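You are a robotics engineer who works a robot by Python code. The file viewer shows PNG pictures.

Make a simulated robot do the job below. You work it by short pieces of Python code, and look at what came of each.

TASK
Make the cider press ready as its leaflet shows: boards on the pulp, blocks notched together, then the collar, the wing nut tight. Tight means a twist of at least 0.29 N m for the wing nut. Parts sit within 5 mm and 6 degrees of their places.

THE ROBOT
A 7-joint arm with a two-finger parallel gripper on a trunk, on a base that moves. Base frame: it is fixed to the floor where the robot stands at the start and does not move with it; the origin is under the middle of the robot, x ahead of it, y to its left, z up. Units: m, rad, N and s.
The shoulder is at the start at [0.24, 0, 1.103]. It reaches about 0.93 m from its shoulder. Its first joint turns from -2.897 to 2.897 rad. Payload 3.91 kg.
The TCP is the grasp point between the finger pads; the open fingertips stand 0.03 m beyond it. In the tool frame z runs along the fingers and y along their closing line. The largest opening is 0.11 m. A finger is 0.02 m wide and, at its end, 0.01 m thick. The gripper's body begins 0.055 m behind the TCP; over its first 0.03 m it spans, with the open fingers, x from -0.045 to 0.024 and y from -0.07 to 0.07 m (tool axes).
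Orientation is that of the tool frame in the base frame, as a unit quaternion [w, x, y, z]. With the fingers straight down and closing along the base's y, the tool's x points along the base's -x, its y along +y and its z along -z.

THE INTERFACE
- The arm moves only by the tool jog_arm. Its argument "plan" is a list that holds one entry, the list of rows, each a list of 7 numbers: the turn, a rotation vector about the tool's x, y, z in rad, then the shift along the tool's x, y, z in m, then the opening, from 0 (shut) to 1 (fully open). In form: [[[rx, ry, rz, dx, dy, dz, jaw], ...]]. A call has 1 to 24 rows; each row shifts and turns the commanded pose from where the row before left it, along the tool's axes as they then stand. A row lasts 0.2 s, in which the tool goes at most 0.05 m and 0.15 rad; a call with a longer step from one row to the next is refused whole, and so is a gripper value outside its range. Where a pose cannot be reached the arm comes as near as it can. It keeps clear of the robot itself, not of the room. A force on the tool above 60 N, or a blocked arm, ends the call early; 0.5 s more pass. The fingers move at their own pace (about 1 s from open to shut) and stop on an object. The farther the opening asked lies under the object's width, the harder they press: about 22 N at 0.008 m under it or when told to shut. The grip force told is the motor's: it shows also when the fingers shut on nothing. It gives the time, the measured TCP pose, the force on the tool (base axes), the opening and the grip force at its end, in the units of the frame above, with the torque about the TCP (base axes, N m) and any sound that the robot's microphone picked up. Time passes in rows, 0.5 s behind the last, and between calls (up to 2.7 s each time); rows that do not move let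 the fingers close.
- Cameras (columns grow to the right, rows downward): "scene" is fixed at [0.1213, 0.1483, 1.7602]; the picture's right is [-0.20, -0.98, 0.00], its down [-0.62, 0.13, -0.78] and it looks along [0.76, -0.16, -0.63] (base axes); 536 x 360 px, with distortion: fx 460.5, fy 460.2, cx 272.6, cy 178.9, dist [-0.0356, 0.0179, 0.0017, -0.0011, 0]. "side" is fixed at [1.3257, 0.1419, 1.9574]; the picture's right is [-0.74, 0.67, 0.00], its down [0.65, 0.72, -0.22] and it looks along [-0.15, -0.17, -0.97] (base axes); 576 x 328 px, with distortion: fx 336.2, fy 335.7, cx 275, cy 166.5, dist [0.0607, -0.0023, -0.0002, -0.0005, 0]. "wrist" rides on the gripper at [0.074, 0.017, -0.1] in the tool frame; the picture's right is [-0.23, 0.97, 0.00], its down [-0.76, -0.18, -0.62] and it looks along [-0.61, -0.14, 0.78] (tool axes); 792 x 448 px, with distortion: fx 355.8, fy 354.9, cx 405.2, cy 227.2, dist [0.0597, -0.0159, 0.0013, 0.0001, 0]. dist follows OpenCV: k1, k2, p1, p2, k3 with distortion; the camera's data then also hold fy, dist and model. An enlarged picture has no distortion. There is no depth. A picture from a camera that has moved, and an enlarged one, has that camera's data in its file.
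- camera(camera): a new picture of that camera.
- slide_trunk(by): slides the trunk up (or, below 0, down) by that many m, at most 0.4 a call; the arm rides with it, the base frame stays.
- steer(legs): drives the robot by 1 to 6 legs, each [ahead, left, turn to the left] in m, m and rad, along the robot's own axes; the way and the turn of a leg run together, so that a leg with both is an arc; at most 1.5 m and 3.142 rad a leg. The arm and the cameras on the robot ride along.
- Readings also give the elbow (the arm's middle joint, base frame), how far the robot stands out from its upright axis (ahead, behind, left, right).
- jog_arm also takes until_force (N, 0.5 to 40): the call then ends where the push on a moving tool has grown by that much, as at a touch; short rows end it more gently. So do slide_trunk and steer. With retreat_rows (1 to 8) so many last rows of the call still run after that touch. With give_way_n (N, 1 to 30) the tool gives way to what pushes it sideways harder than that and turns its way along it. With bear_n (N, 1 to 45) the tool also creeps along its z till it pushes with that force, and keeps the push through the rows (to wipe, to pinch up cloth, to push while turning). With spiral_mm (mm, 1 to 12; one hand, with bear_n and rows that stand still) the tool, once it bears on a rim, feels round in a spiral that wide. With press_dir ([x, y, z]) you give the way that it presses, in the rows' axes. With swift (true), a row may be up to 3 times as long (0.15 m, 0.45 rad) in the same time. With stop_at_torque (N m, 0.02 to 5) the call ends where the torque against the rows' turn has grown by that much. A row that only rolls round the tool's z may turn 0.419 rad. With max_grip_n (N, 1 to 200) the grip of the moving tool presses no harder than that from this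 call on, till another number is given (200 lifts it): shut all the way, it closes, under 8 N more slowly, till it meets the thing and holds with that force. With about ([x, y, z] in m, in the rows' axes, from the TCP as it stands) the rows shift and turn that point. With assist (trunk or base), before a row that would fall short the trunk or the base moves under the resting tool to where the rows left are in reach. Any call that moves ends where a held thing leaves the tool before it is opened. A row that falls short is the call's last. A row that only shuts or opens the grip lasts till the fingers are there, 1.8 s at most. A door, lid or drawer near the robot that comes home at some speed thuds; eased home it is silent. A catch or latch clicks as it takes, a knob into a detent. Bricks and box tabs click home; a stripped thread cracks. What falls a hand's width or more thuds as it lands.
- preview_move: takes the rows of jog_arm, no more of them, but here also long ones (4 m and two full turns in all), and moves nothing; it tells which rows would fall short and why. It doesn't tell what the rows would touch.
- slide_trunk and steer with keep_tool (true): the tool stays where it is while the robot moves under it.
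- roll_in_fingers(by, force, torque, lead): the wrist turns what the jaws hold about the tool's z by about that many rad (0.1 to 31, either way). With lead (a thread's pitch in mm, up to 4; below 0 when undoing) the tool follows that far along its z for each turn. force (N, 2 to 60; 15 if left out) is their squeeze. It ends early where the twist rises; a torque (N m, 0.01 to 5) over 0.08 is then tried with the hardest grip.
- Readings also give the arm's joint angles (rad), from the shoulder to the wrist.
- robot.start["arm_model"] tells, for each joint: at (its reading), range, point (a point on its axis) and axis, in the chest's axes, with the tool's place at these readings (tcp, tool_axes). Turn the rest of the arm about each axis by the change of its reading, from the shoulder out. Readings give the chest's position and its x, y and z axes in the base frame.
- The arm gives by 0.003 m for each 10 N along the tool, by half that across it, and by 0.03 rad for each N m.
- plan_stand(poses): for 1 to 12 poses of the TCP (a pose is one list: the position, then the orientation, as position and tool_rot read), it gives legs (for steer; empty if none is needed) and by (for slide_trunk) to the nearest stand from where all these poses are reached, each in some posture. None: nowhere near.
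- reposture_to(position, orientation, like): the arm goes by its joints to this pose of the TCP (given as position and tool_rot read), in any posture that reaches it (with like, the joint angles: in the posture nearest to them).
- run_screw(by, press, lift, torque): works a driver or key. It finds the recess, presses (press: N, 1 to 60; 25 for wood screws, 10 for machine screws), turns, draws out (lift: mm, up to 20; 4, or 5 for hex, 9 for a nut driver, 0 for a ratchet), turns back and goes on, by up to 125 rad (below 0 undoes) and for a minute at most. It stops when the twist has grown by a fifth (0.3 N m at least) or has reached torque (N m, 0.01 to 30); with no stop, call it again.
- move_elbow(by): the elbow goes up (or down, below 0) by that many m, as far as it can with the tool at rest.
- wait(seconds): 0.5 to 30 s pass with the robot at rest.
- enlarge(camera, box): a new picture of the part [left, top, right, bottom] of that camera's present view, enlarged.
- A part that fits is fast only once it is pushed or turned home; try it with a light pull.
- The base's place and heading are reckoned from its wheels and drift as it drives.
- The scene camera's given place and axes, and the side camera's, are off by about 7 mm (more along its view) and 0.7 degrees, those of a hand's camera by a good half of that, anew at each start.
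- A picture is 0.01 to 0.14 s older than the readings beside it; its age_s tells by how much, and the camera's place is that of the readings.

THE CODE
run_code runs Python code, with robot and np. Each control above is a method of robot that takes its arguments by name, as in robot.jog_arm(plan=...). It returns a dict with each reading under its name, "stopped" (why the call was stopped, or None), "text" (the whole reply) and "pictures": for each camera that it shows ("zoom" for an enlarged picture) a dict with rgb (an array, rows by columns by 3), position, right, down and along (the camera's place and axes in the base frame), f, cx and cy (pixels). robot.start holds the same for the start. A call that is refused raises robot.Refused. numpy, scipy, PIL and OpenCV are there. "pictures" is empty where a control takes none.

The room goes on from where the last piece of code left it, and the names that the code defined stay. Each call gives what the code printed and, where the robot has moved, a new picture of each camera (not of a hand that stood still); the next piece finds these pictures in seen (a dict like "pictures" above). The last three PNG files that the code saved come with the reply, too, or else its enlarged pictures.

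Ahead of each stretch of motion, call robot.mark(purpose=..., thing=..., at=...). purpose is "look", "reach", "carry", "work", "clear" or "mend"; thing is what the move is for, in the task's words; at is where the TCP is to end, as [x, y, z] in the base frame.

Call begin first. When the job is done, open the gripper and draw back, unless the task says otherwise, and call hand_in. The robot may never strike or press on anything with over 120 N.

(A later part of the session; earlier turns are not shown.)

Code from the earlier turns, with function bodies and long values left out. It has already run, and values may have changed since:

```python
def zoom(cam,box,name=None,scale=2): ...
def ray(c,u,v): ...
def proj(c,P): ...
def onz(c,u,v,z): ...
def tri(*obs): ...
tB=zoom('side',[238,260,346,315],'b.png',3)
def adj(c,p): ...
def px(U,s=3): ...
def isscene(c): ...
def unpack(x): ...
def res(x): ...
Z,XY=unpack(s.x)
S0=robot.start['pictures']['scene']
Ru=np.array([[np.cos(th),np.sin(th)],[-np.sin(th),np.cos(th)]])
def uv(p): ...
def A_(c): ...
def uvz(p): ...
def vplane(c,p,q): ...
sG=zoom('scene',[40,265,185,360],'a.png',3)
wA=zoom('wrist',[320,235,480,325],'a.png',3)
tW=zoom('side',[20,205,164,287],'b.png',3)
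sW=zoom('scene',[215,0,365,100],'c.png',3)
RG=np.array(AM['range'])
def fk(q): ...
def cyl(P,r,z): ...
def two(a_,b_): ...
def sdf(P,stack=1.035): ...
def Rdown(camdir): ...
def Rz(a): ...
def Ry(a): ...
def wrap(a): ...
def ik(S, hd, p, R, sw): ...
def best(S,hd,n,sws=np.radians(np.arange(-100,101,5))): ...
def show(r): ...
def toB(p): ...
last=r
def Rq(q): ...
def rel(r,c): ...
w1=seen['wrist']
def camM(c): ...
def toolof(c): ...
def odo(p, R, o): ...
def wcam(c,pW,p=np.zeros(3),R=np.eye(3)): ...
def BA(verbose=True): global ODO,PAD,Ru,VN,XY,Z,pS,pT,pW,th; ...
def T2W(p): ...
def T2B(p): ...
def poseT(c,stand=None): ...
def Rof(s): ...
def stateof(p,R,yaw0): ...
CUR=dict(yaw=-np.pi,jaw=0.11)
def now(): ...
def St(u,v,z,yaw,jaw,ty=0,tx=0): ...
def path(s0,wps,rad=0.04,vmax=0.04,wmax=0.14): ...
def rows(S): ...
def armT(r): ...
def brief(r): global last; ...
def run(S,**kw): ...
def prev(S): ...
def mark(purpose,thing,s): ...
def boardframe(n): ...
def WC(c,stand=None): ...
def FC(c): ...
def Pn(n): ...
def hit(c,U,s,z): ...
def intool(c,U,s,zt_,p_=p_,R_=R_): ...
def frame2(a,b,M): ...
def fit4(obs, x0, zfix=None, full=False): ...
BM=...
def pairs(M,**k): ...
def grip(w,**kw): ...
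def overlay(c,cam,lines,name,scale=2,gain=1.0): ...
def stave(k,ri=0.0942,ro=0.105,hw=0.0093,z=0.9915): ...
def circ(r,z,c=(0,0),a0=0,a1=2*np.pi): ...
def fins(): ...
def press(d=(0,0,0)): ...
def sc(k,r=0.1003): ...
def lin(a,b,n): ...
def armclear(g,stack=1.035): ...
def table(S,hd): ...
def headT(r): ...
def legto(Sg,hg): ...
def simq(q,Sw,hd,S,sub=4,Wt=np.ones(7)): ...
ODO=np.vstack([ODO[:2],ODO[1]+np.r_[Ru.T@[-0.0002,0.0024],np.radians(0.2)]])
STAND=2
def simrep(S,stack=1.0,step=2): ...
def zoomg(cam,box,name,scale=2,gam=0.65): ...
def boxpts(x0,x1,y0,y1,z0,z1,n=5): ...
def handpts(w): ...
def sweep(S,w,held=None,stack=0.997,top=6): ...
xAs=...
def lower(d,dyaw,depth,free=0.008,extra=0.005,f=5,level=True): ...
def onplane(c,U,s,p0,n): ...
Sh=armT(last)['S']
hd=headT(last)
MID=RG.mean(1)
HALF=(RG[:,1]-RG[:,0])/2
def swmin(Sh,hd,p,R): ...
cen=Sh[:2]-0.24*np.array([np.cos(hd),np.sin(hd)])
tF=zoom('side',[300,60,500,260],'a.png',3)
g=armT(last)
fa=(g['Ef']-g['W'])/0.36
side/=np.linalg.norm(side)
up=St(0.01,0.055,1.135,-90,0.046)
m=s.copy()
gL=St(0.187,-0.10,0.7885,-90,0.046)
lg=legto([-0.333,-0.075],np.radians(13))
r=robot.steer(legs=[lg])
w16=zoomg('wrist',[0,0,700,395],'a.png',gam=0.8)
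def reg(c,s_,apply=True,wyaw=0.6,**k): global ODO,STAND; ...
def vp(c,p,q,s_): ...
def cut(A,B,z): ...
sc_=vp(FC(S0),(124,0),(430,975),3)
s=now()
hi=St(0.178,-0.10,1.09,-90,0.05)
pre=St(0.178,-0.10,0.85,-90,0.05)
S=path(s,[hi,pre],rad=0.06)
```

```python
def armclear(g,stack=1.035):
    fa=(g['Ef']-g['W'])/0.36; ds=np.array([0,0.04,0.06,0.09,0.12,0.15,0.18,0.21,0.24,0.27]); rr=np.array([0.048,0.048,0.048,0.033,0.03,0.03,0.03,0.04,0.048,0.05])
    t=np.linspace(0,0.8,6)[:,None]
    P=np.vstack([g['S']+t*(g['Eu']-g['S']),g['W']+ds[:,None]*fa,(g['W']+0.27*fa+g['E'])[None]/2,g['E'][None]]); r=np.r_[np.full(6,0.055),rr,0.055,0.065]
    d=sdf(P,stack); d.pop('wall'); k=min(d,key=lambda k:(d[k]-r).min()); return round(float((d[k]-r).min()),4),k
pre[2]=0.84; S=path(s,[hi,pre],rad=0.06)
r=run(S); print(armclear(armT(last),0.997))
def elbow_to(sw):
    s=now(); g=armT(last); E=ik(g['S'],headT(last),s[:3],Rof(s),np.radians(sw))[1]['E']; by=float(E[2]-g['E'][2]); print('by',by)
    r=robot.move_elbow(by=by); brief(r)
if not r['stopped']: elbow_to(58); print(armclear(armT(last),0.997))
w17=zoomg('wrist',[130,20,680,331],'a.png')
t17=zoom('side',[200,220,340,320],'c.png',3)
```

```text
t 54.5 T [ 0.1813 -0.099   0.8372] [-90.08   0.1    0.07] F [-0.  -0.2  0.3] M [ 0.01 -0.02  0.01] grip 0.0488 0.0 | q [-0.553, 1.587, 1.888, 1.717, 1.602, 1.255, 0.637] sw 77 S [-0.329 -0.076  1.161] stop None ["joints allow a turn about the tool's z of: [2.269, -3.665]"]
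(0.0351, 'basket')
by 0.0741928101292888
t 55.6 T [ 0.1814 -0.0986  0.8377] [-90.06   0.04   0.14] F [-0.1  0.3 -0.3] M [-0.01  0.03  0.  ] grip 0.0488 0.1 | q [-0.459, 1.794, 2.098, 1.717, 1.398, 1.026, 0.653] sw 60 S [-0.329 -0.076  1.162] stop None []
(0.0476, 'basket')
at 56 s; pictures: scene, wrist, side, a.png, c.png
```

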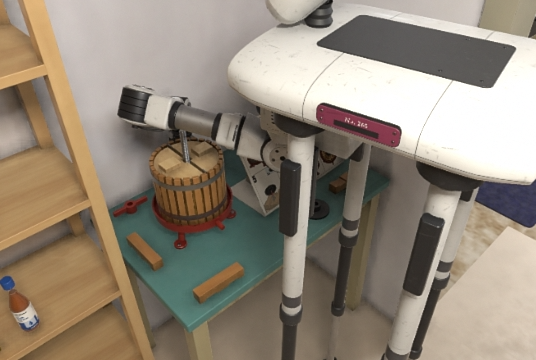

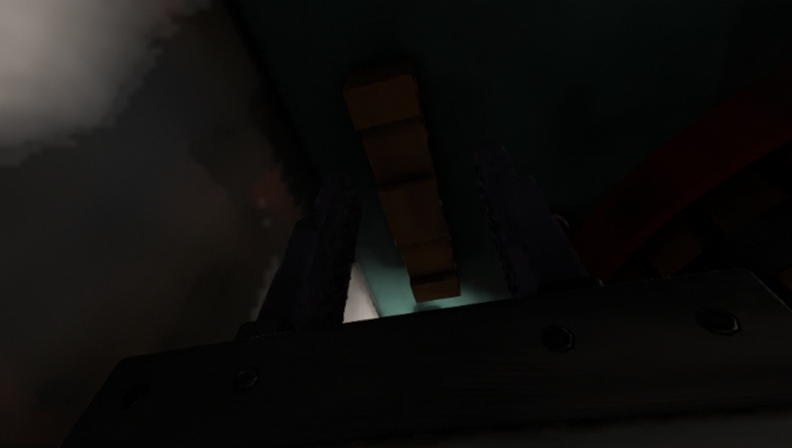

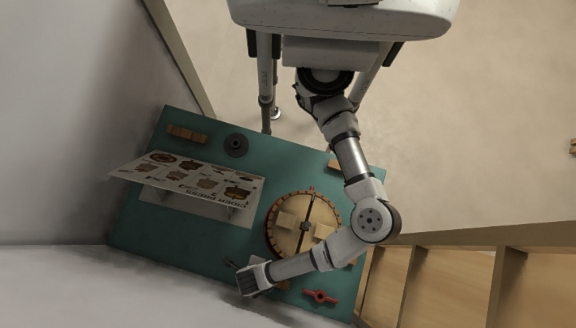

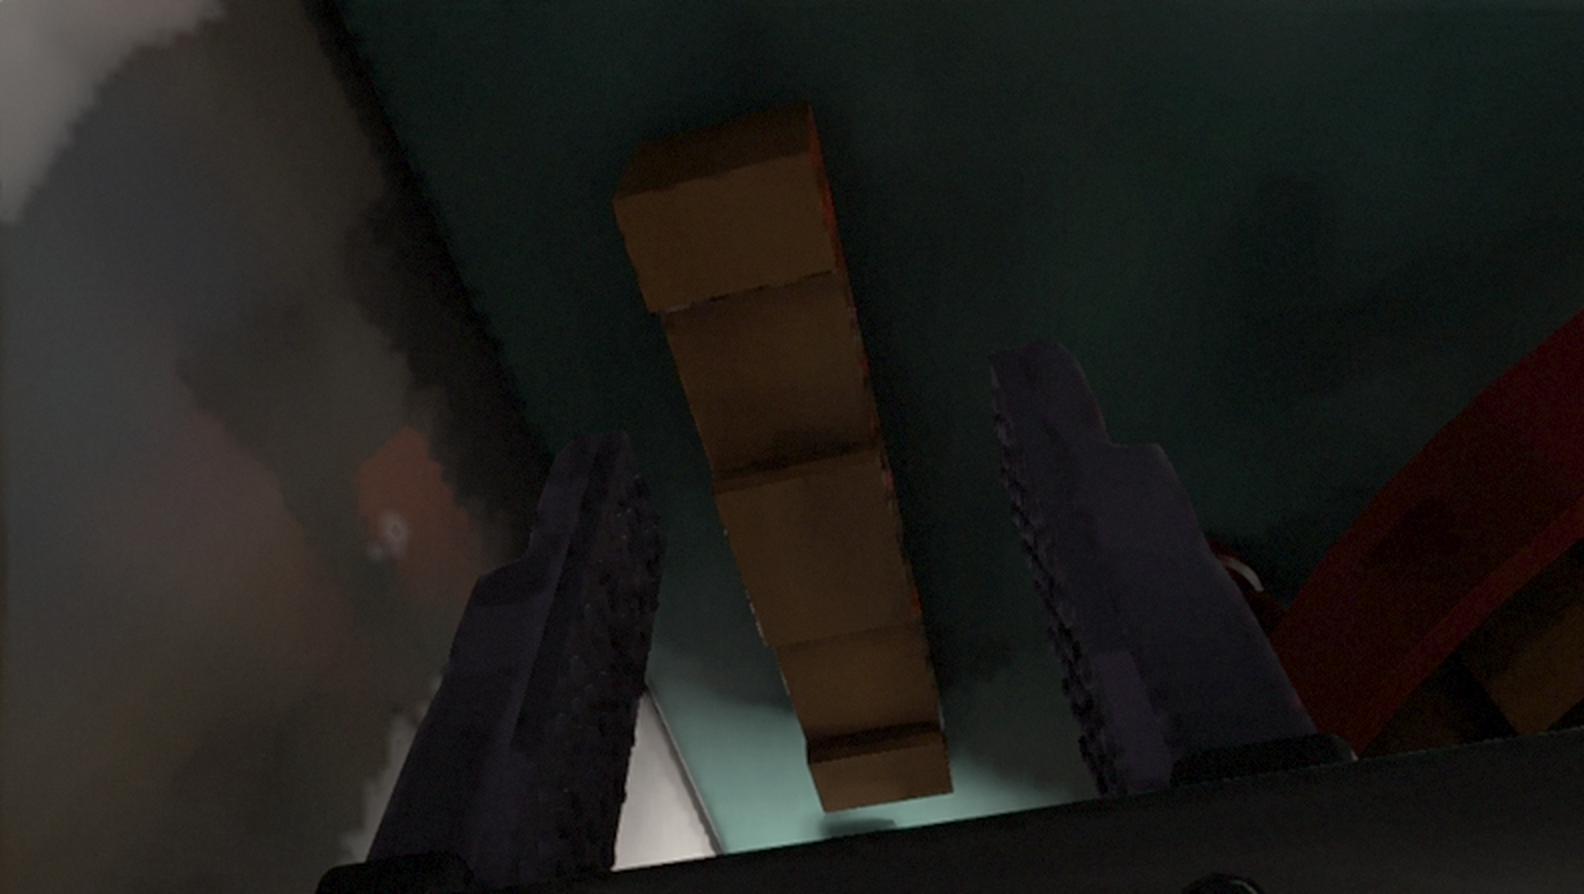

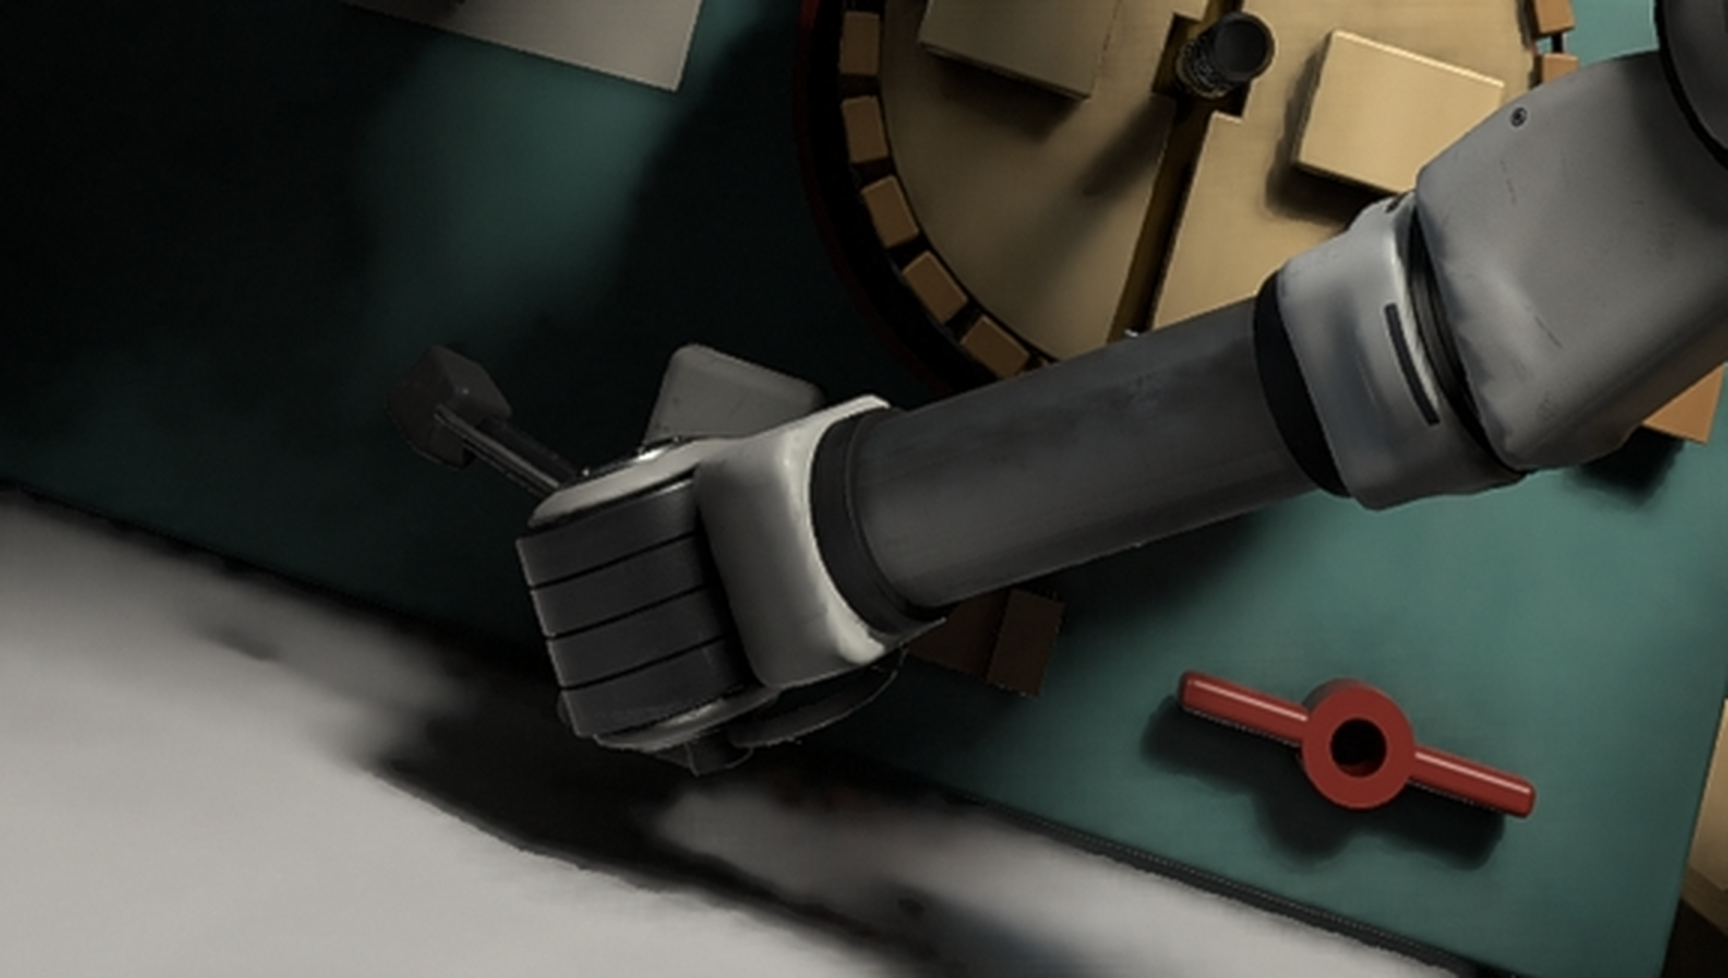

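```python
HL,HW=0.0747,0.0156
KM=dict(a=(HL,HW,0),b=(HL,-HW,0),c=(-HL,-HW,0),d=(-HL,HW,0),ab=(HL,HW,-0.031),bb=(HL,-HW,-0.031),cb=(-HL,-HW,-0.031),db=(-HL,HW,-0.031))
for i,x_ in enumerate([0.0572,0.0188,-0.0188,-0.0572]): KM['l%d'%i]=(x_,HW,0); KM['r%d'%i]=(x_,-HW,0)
xL=fit4([(WC(w17),2,pairs(KM,a=(612,200),b=(813,151),c=(953,791),d=(824,812),bb=(808,101),l0=(650,313),l2=(766,647)))],[0.187,-0.055,0.772,-1.57])
print('table edge',[hit(WC(w17),U,2,xL[2]-0.031) for U in [(333,5),(545,455),(722,850)]])
s=now(); n_=np.array([np.cos(xL[3]),np.sin(xL[3])])
gL=St(*(xL[:2]+0.045*n_),xL[2]+0.0167,np.degrees(xL[3]),0.05); print(gL-s)
assert np.abs((gL-s)[:2]).max()<0.01
m=gL.copy(); m[2]+=0.02
r=run(np.array([s,m,gL]),until_force=5); print(armclear(armT(last),0.997))
if not r['stopped'] and abs(r['contact_force'][2])<4: r=grip(0.018)
w18=zoomg('wrist',[130,50,680,361],'a.png',gam=0.55)
```

```text
fit [ 0.1906 -0.0536  0.7713] [-89.58] rms 1.1
table edge [array([ 0.2488, -0.1607,  0.7403]), array([ 0.2469, -0.0722,  0.7403]), array([0.2465, 0.0676, 0.7403])]
[ 0.0095  0.     -0.0497  0.0083 -0.0006 -0.0024  0.    ]
t 58.2 T [ 0.1883 -0.0983  0.7899] [-89.62  -0.02  -0.02] F [ 0.5  1.1 -0.2] M [0.01 0.   0.  ] grip 0.0488 0.0 | q [-0.419, 1.703, 2.154, 1.63, 1.45, 0.986, 0.66] sw 60 S [-0.329 -0.076  1.162] stop None ["joints allow a turn about the tool's z of: [2.269, -3.84]"]
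(0.022, 'basket')
t 58.9 T [ 0.1883 -0.0983  0.7899] [-89.62  -0.02  -0.04] F [-0.   0.4 -0.1] M [-0.02 -0.01  0.  ] grip 0.0317 21.9 | q [-0.419, 1.703, 2.154, 1.63, 1.45, 0.986, 0.66] sw 60 S [-0.329 -0.076  1.162] stop None ['mean force: [-0.07, -0.23, 0.04]', "joints allow a turn about the tool's z of: [2.269, -3.84]"]
at 59 s; pictures: scene, wrist, side, a.png
```

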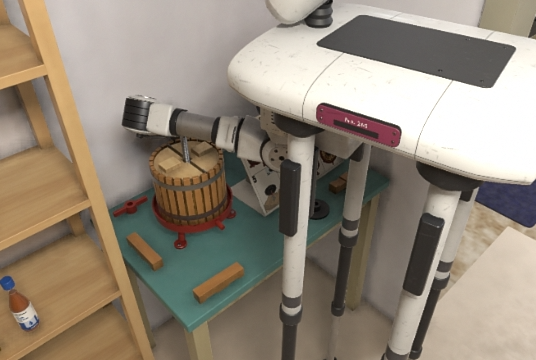

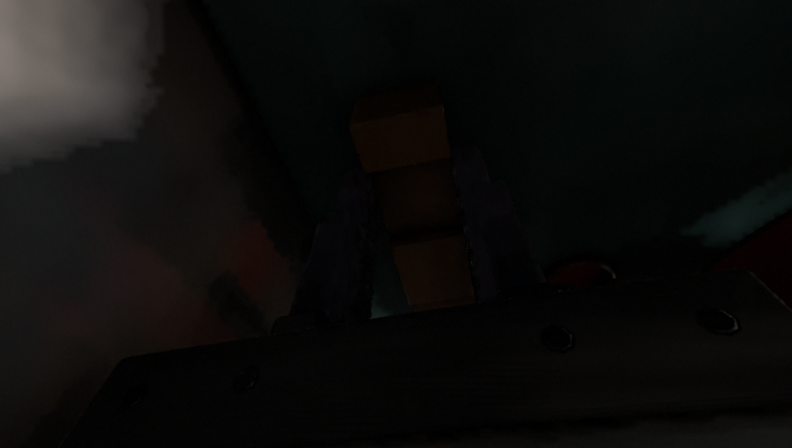

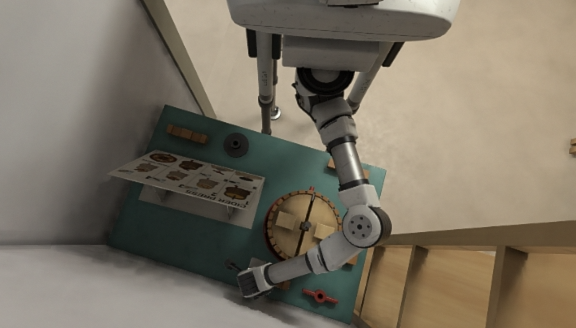

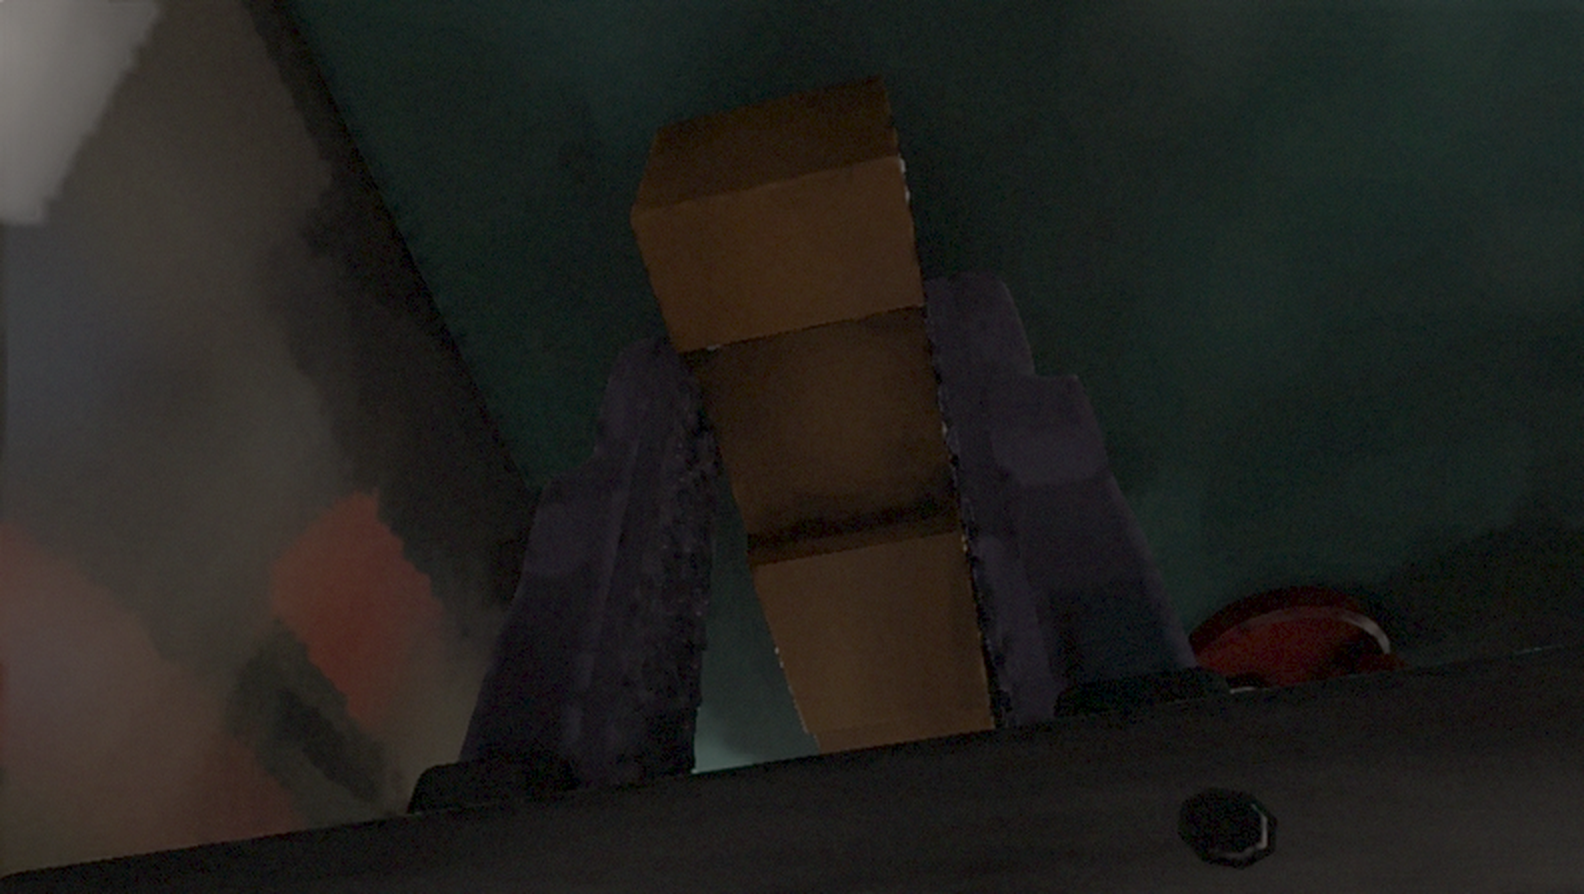

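```python
s=now(); J=0.018
S=path(s,[St(0.184,-0.098,0.83,-90,J),St(0.17,-0.09,1.095,-90,J),St(0.045,-0.045,1.095,-90,J),St(0.040,-0.045,1.058,-90,J)],rad=[0.02,0.05,0.025])
sweep(S,0.032,boxpts(-0.12,0.03,-HW,HW,0.017,0.048),top=5); pr=prev(S)
mark('carry','block',St(0.038,-0.045,1.029,-90,J))
r=run(S)
w19=zoomg('wrist',[130,20,730,359],'a.png',gam=0.8)
t19=zoomg('side',[255,183,355,270],'c.png',3,0.8)
```

```text
('body', 'wall') 6 [ 0.188 -0.098  0.795]
   ('held', 'stack') 13 [ 0.04  -0.045  1.058]
   ('wrist', 'wall') 13 [ 0.188 -0.098  0.795]
   ('held', 'basket') 15 [ 0.04  -0.045  1.058]
   ('held', 'spindle') 16 [ 0.04  -0.045  1.058]
14 rows; every row is in reach
t 62.1 T [ 0.0411 -0.0465  1.0566] [-89.94  -0.14  -0.08] F [-0.4  0.6 -1.5] M [-0.03  0.01 -0.01] grip 0.0317 21.9 | q [-1.002, 1.855, 1.41, 2.211, 1.248, 1.529, 0.574] sw 79 S [-0.329 -0.075  1.162] stop None ["joints allow a turn about the tool's z of: [2.443, -3.665]"]
at 62 s; pictures: scene, wrist, side, a.png, c.png
```

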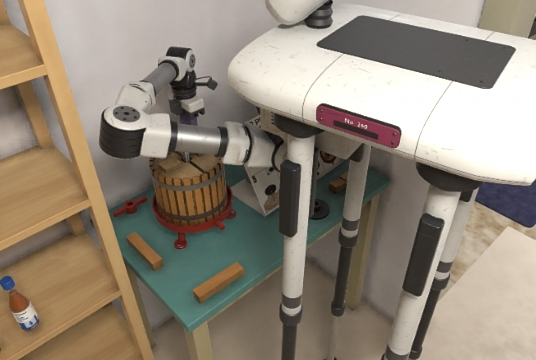

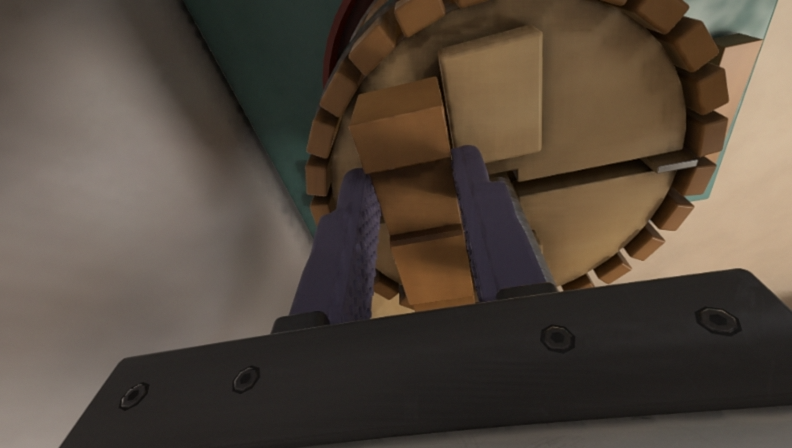

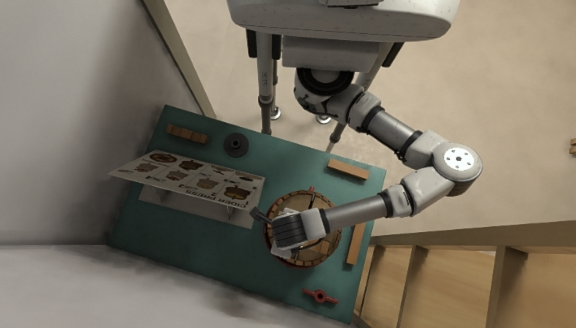

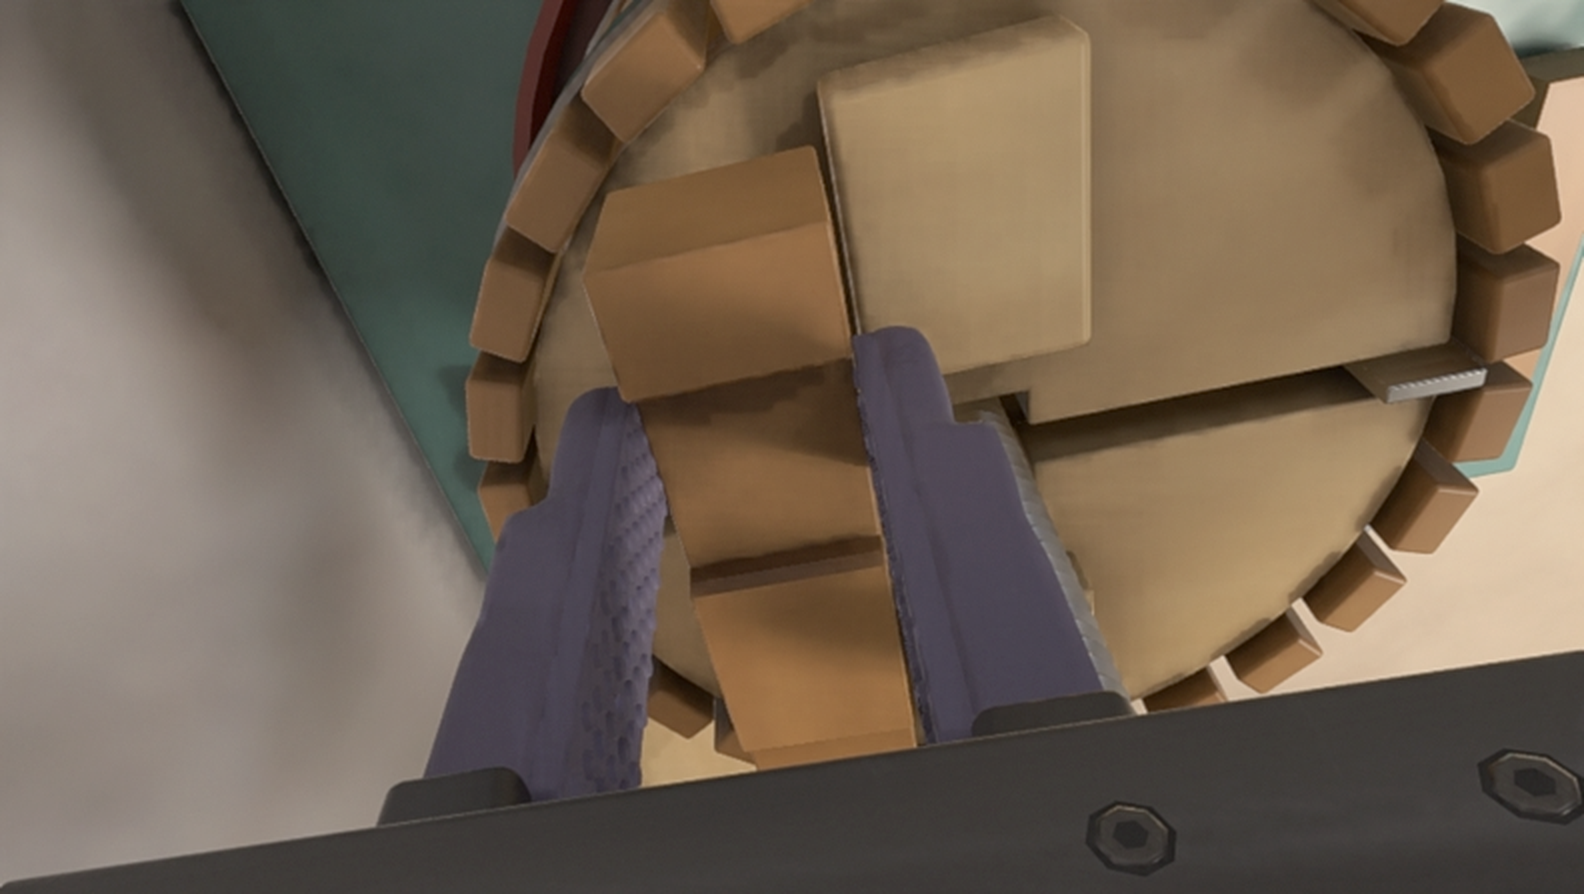

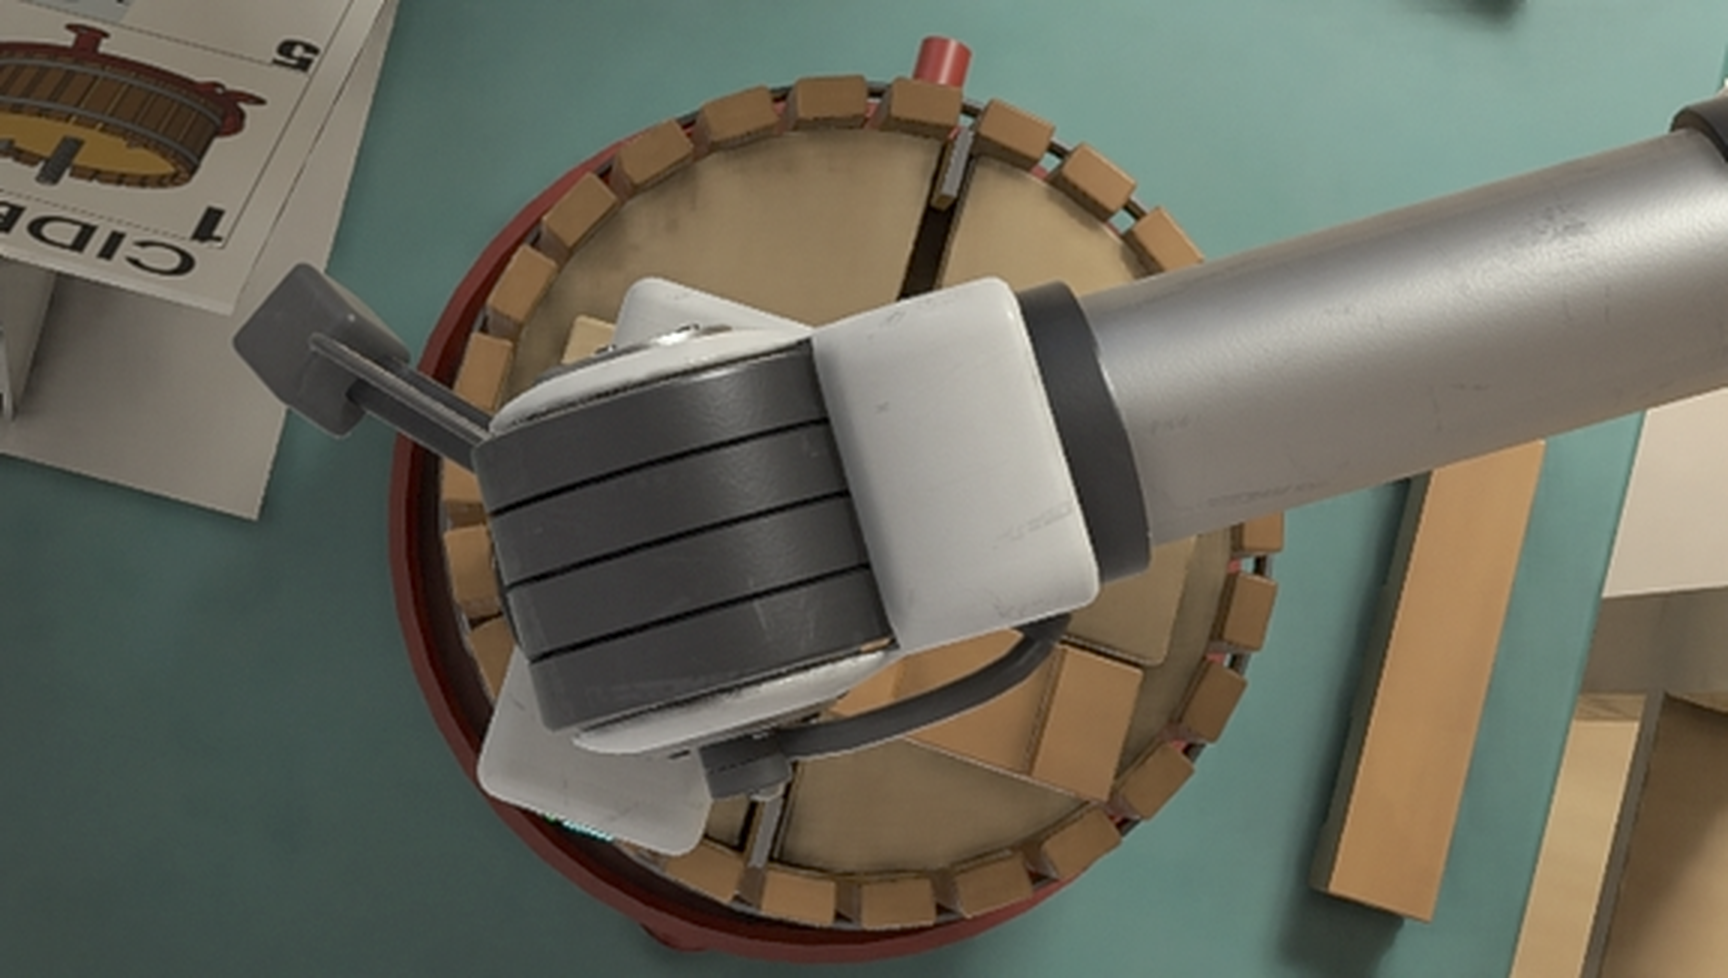

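```python
def basket(c,s_,Us,extra=[]):
    cam=WC(c); C=proj(cam,np.array([sc(k) for k in range(26)])+[0,0,0.989]); pr_=[(sc(int(np.argmin(np.linalg.norm(C-px(U,s_),axis=1)))),U) for U in Us]
    return fit4([(cam,s_,pr_+[(np.array(m)-[0,0,0.9892],U) for m,U in extra])],[0,0,0.989,0])
def place(x,m): return Rz(x[3])@np.array(m)+x[:3]
xb=basket(w19,2,[(644,72),(560,191),(508,305),(495,420),(1479,84),(1520,196),(1522,314),(1370,599),(1282,667)],[(Pn('finN'),(1386,394))])
xa=fit4([(WC(w19),2,pairs(BM,h1=(1091,31),h2=(816,100),h4=(1091,342),n1=(1030,424),m1=(1028,390)))],[0,0,0.98,-1.57]); print(xAs)
xL=fit4([(WC(w19),2,pairs(KM,a=(582,276),b=(829,221),ab=(607,194),bb=(814,144),l0=(623,403),r0=(849,357),l1=(697,601),r1=(885,566),l2=(745,751),r2=(913,727)))],[0.04,0,1.04,-1.57],full=True)
xLs=fit4([(FC(t19),3,pairs(KM,c=(1143,670),d=(1108,801),r3=(1064,650),l3=(1032,779)))],[0.04,0,1.04,-1.57],zfix=xL[2])
print(hit(FC(t19),(1125.5,735.5),3,xL[2]),place(xL,(-HL,0,0)))
```

```text
fit [ 0.0016 -0.0003  0.9883] [0.38] rms 1.46
fit [ 0.0027 -0.0063  0.9839] [-89.63] rms 0.63
[ 0.0001 -0.005   0.981  -1.5706]
fit [ 0.0409 -0.0035  1.0393] [-90.12  -0.28  -0.24] rms 1.14
fit [ 0.0418 -0.0036  1.0393] [-88.8] rms 0.67
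[0.0401 0.0717 1.0393] [0.0411 0.0712 1.0393]
at 62 s; pictures: none, as the robot has not moved
```

```python
r=lower([-0.001,0.0032],0.45,0.028,free=0.006)
w20=zoomg('wrist',[130,20,790,393],'a.png',gam=0.8)
t20=zoomg('side',[255,183,355,270],'c.png',3,0.8)
```

```text
t 64.5 T [ 0.0405 -0.0436  1.0342] [-89.5   -0.09   0.  ] F [-0.3  0.1  1.2] M [-0.05 -0.01 -0.03] grip 0.0317 22.0 | q [-1.007, 1.829, 1.466, 2.232, 1.302, 1.496, 0.564] sw 79 S [-0.33  -0.075  1.162] stop stopped in row 10: the force on the tool changed by as much as was asked; the commanded pose now lies on the row's line, as far along as the tool got ["joints allow a turn about the tool's z of: [2.443, -3.665]", "stopped in row 10: the force on the tool changed by as much as was asked; the commanded pose now lies on the row's line, as far along as the tool got"]
at 65 s; pictures: scene, wrist, side, a.png, c.png
```

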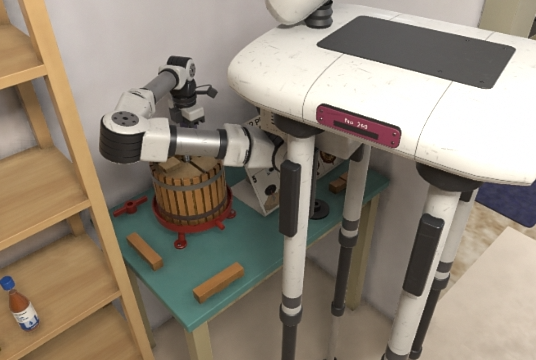

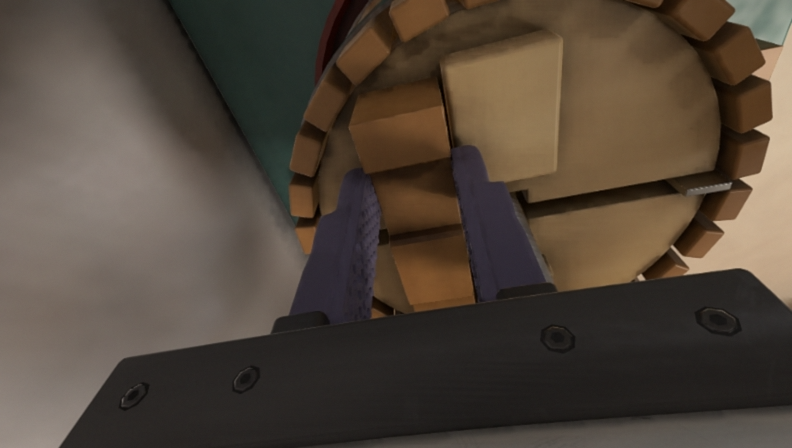

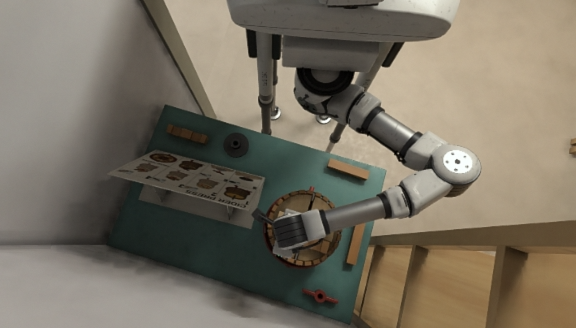

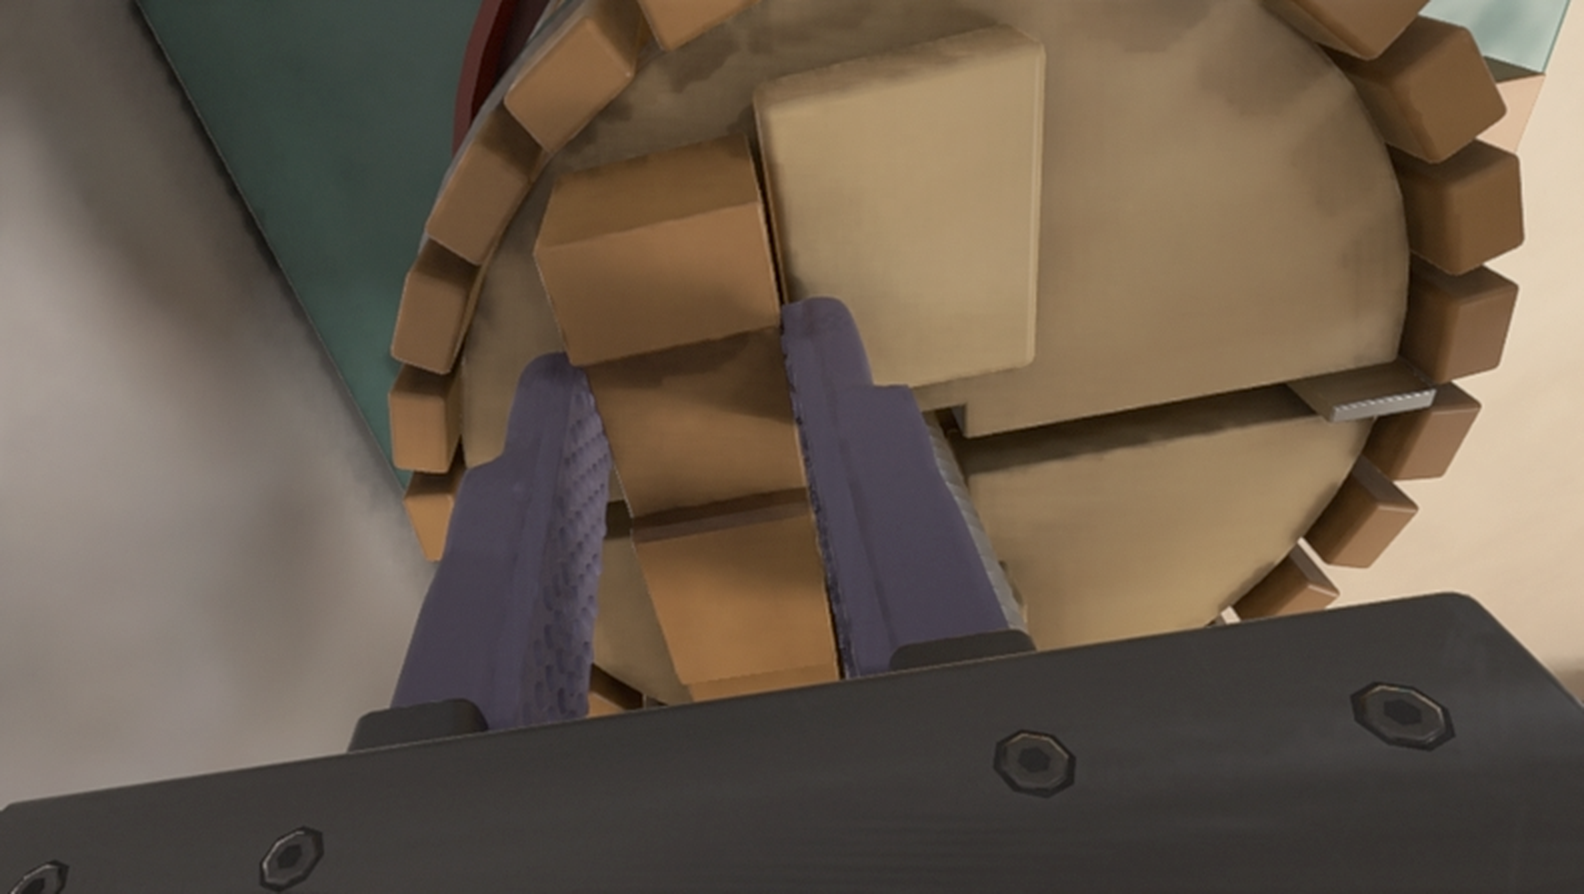

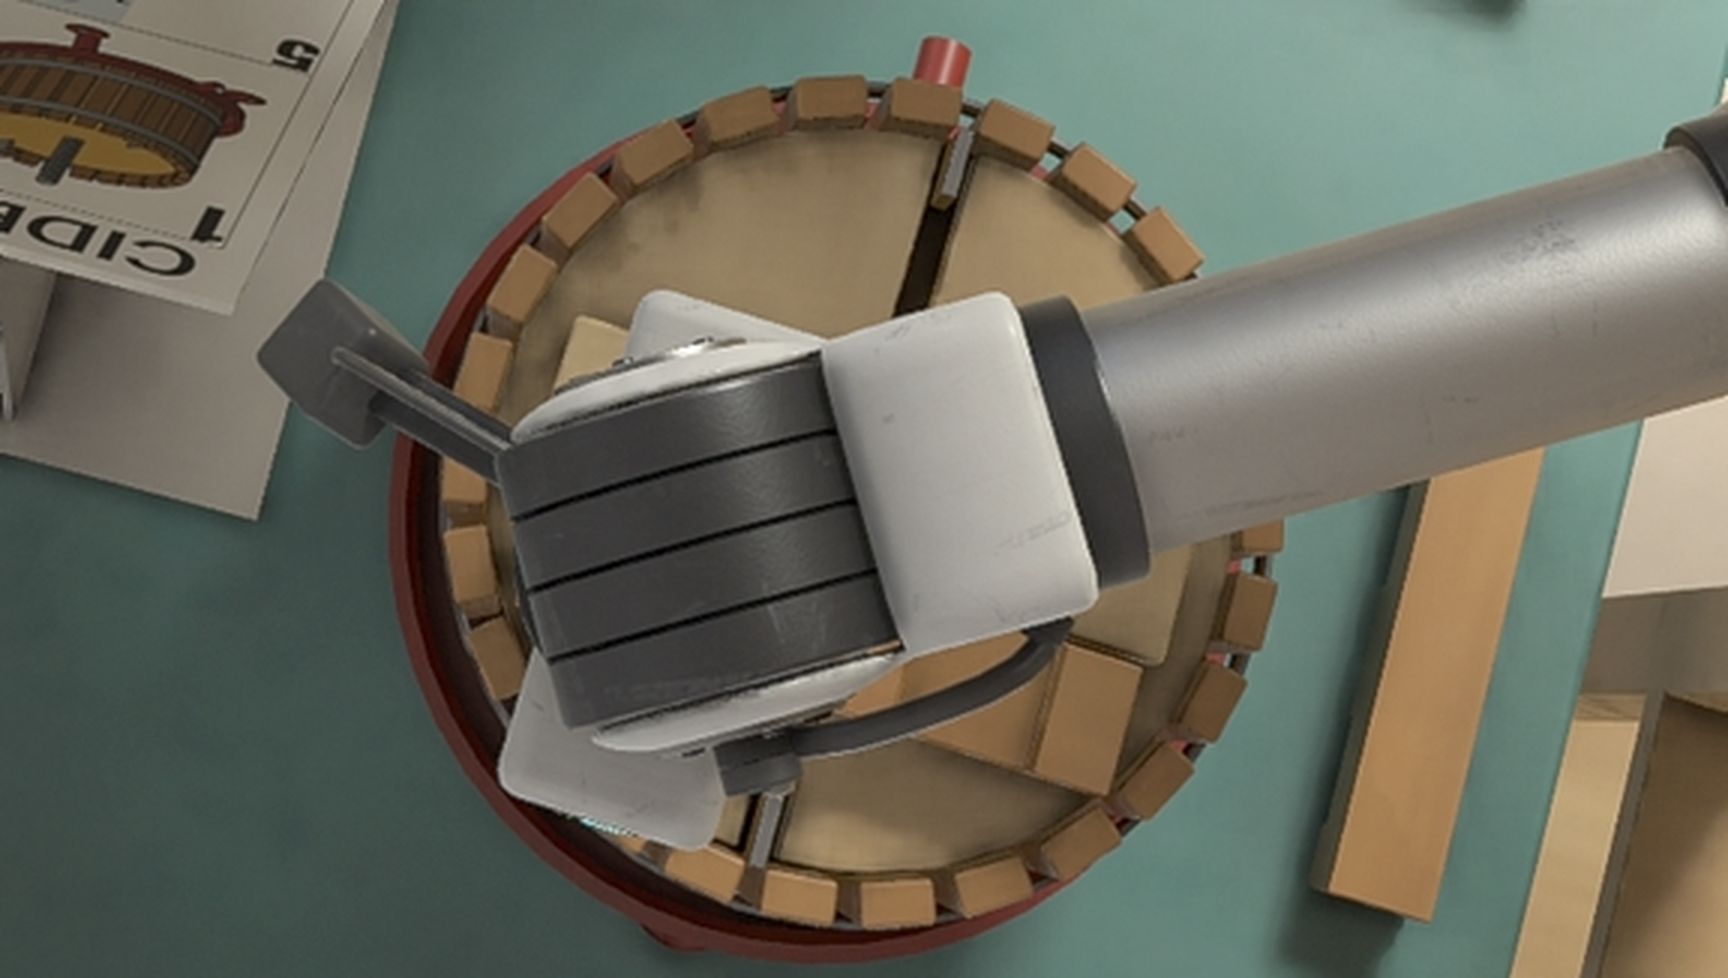

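```python
xL=fit4([(WC(w20),2,pairs(KM,a=(533,253),b=(760,201),ab=(557,179),bb=(745,133),l0=(571,367),r0=(779,325),l1=(637,547),r1=(811,515),l2=(682,684),r2=(837,661)))],[0.04,0,1.04,-1.57],full=True)
xa=fit4([(WC(w20),2,pairs(BM,h1=(1046,43),h2=(752,112),h4=(1035,364),n1=(967,438),m1=(966,404),c1=(1399,357)))],[0,0,0.98,-1.57],full=True)
xa=fit4([(WC(w20),2,pairs(BM,h1=(1046,43),h2=(752,112),h4=(1035,364),n1=(967,438),m1=(966,404),c1=(1399,357)))],[0,0,0.98,-1.57])
xb=basket(w20,2,[(569,82),(481,205),(428,319),(418,431),(1448,95),(1481,215),(1479,334),(1378,531),(1446,443)],[(Pn('finN'),(1333,412))])
print(hit(FC(t20),(1124.5,731),3,xL[2]),place(xL,(-HL,0,0)))
s20=zoomg('scene',[143,100,233,190],'b.png',3,0.8)
```

```text
fit [ 0.04   -0.0004  1.0168] [-89.68   0.08  -0.25] rms 0.92
fit [ 0.003  -0.007   0.9858] [-89.51   0.21  -0.71] rms 0.46
fit [ 0.0027 -0.0065  0.9853] [-89.48] rms 0.65
fit [ 0.0019 -0.0009  0.9904] [0.57] rms 1.74
[0.0383 0.0746 1.0168] [0.0396 0.0743 1.0168]
at 65 s; pictures: b.png
```

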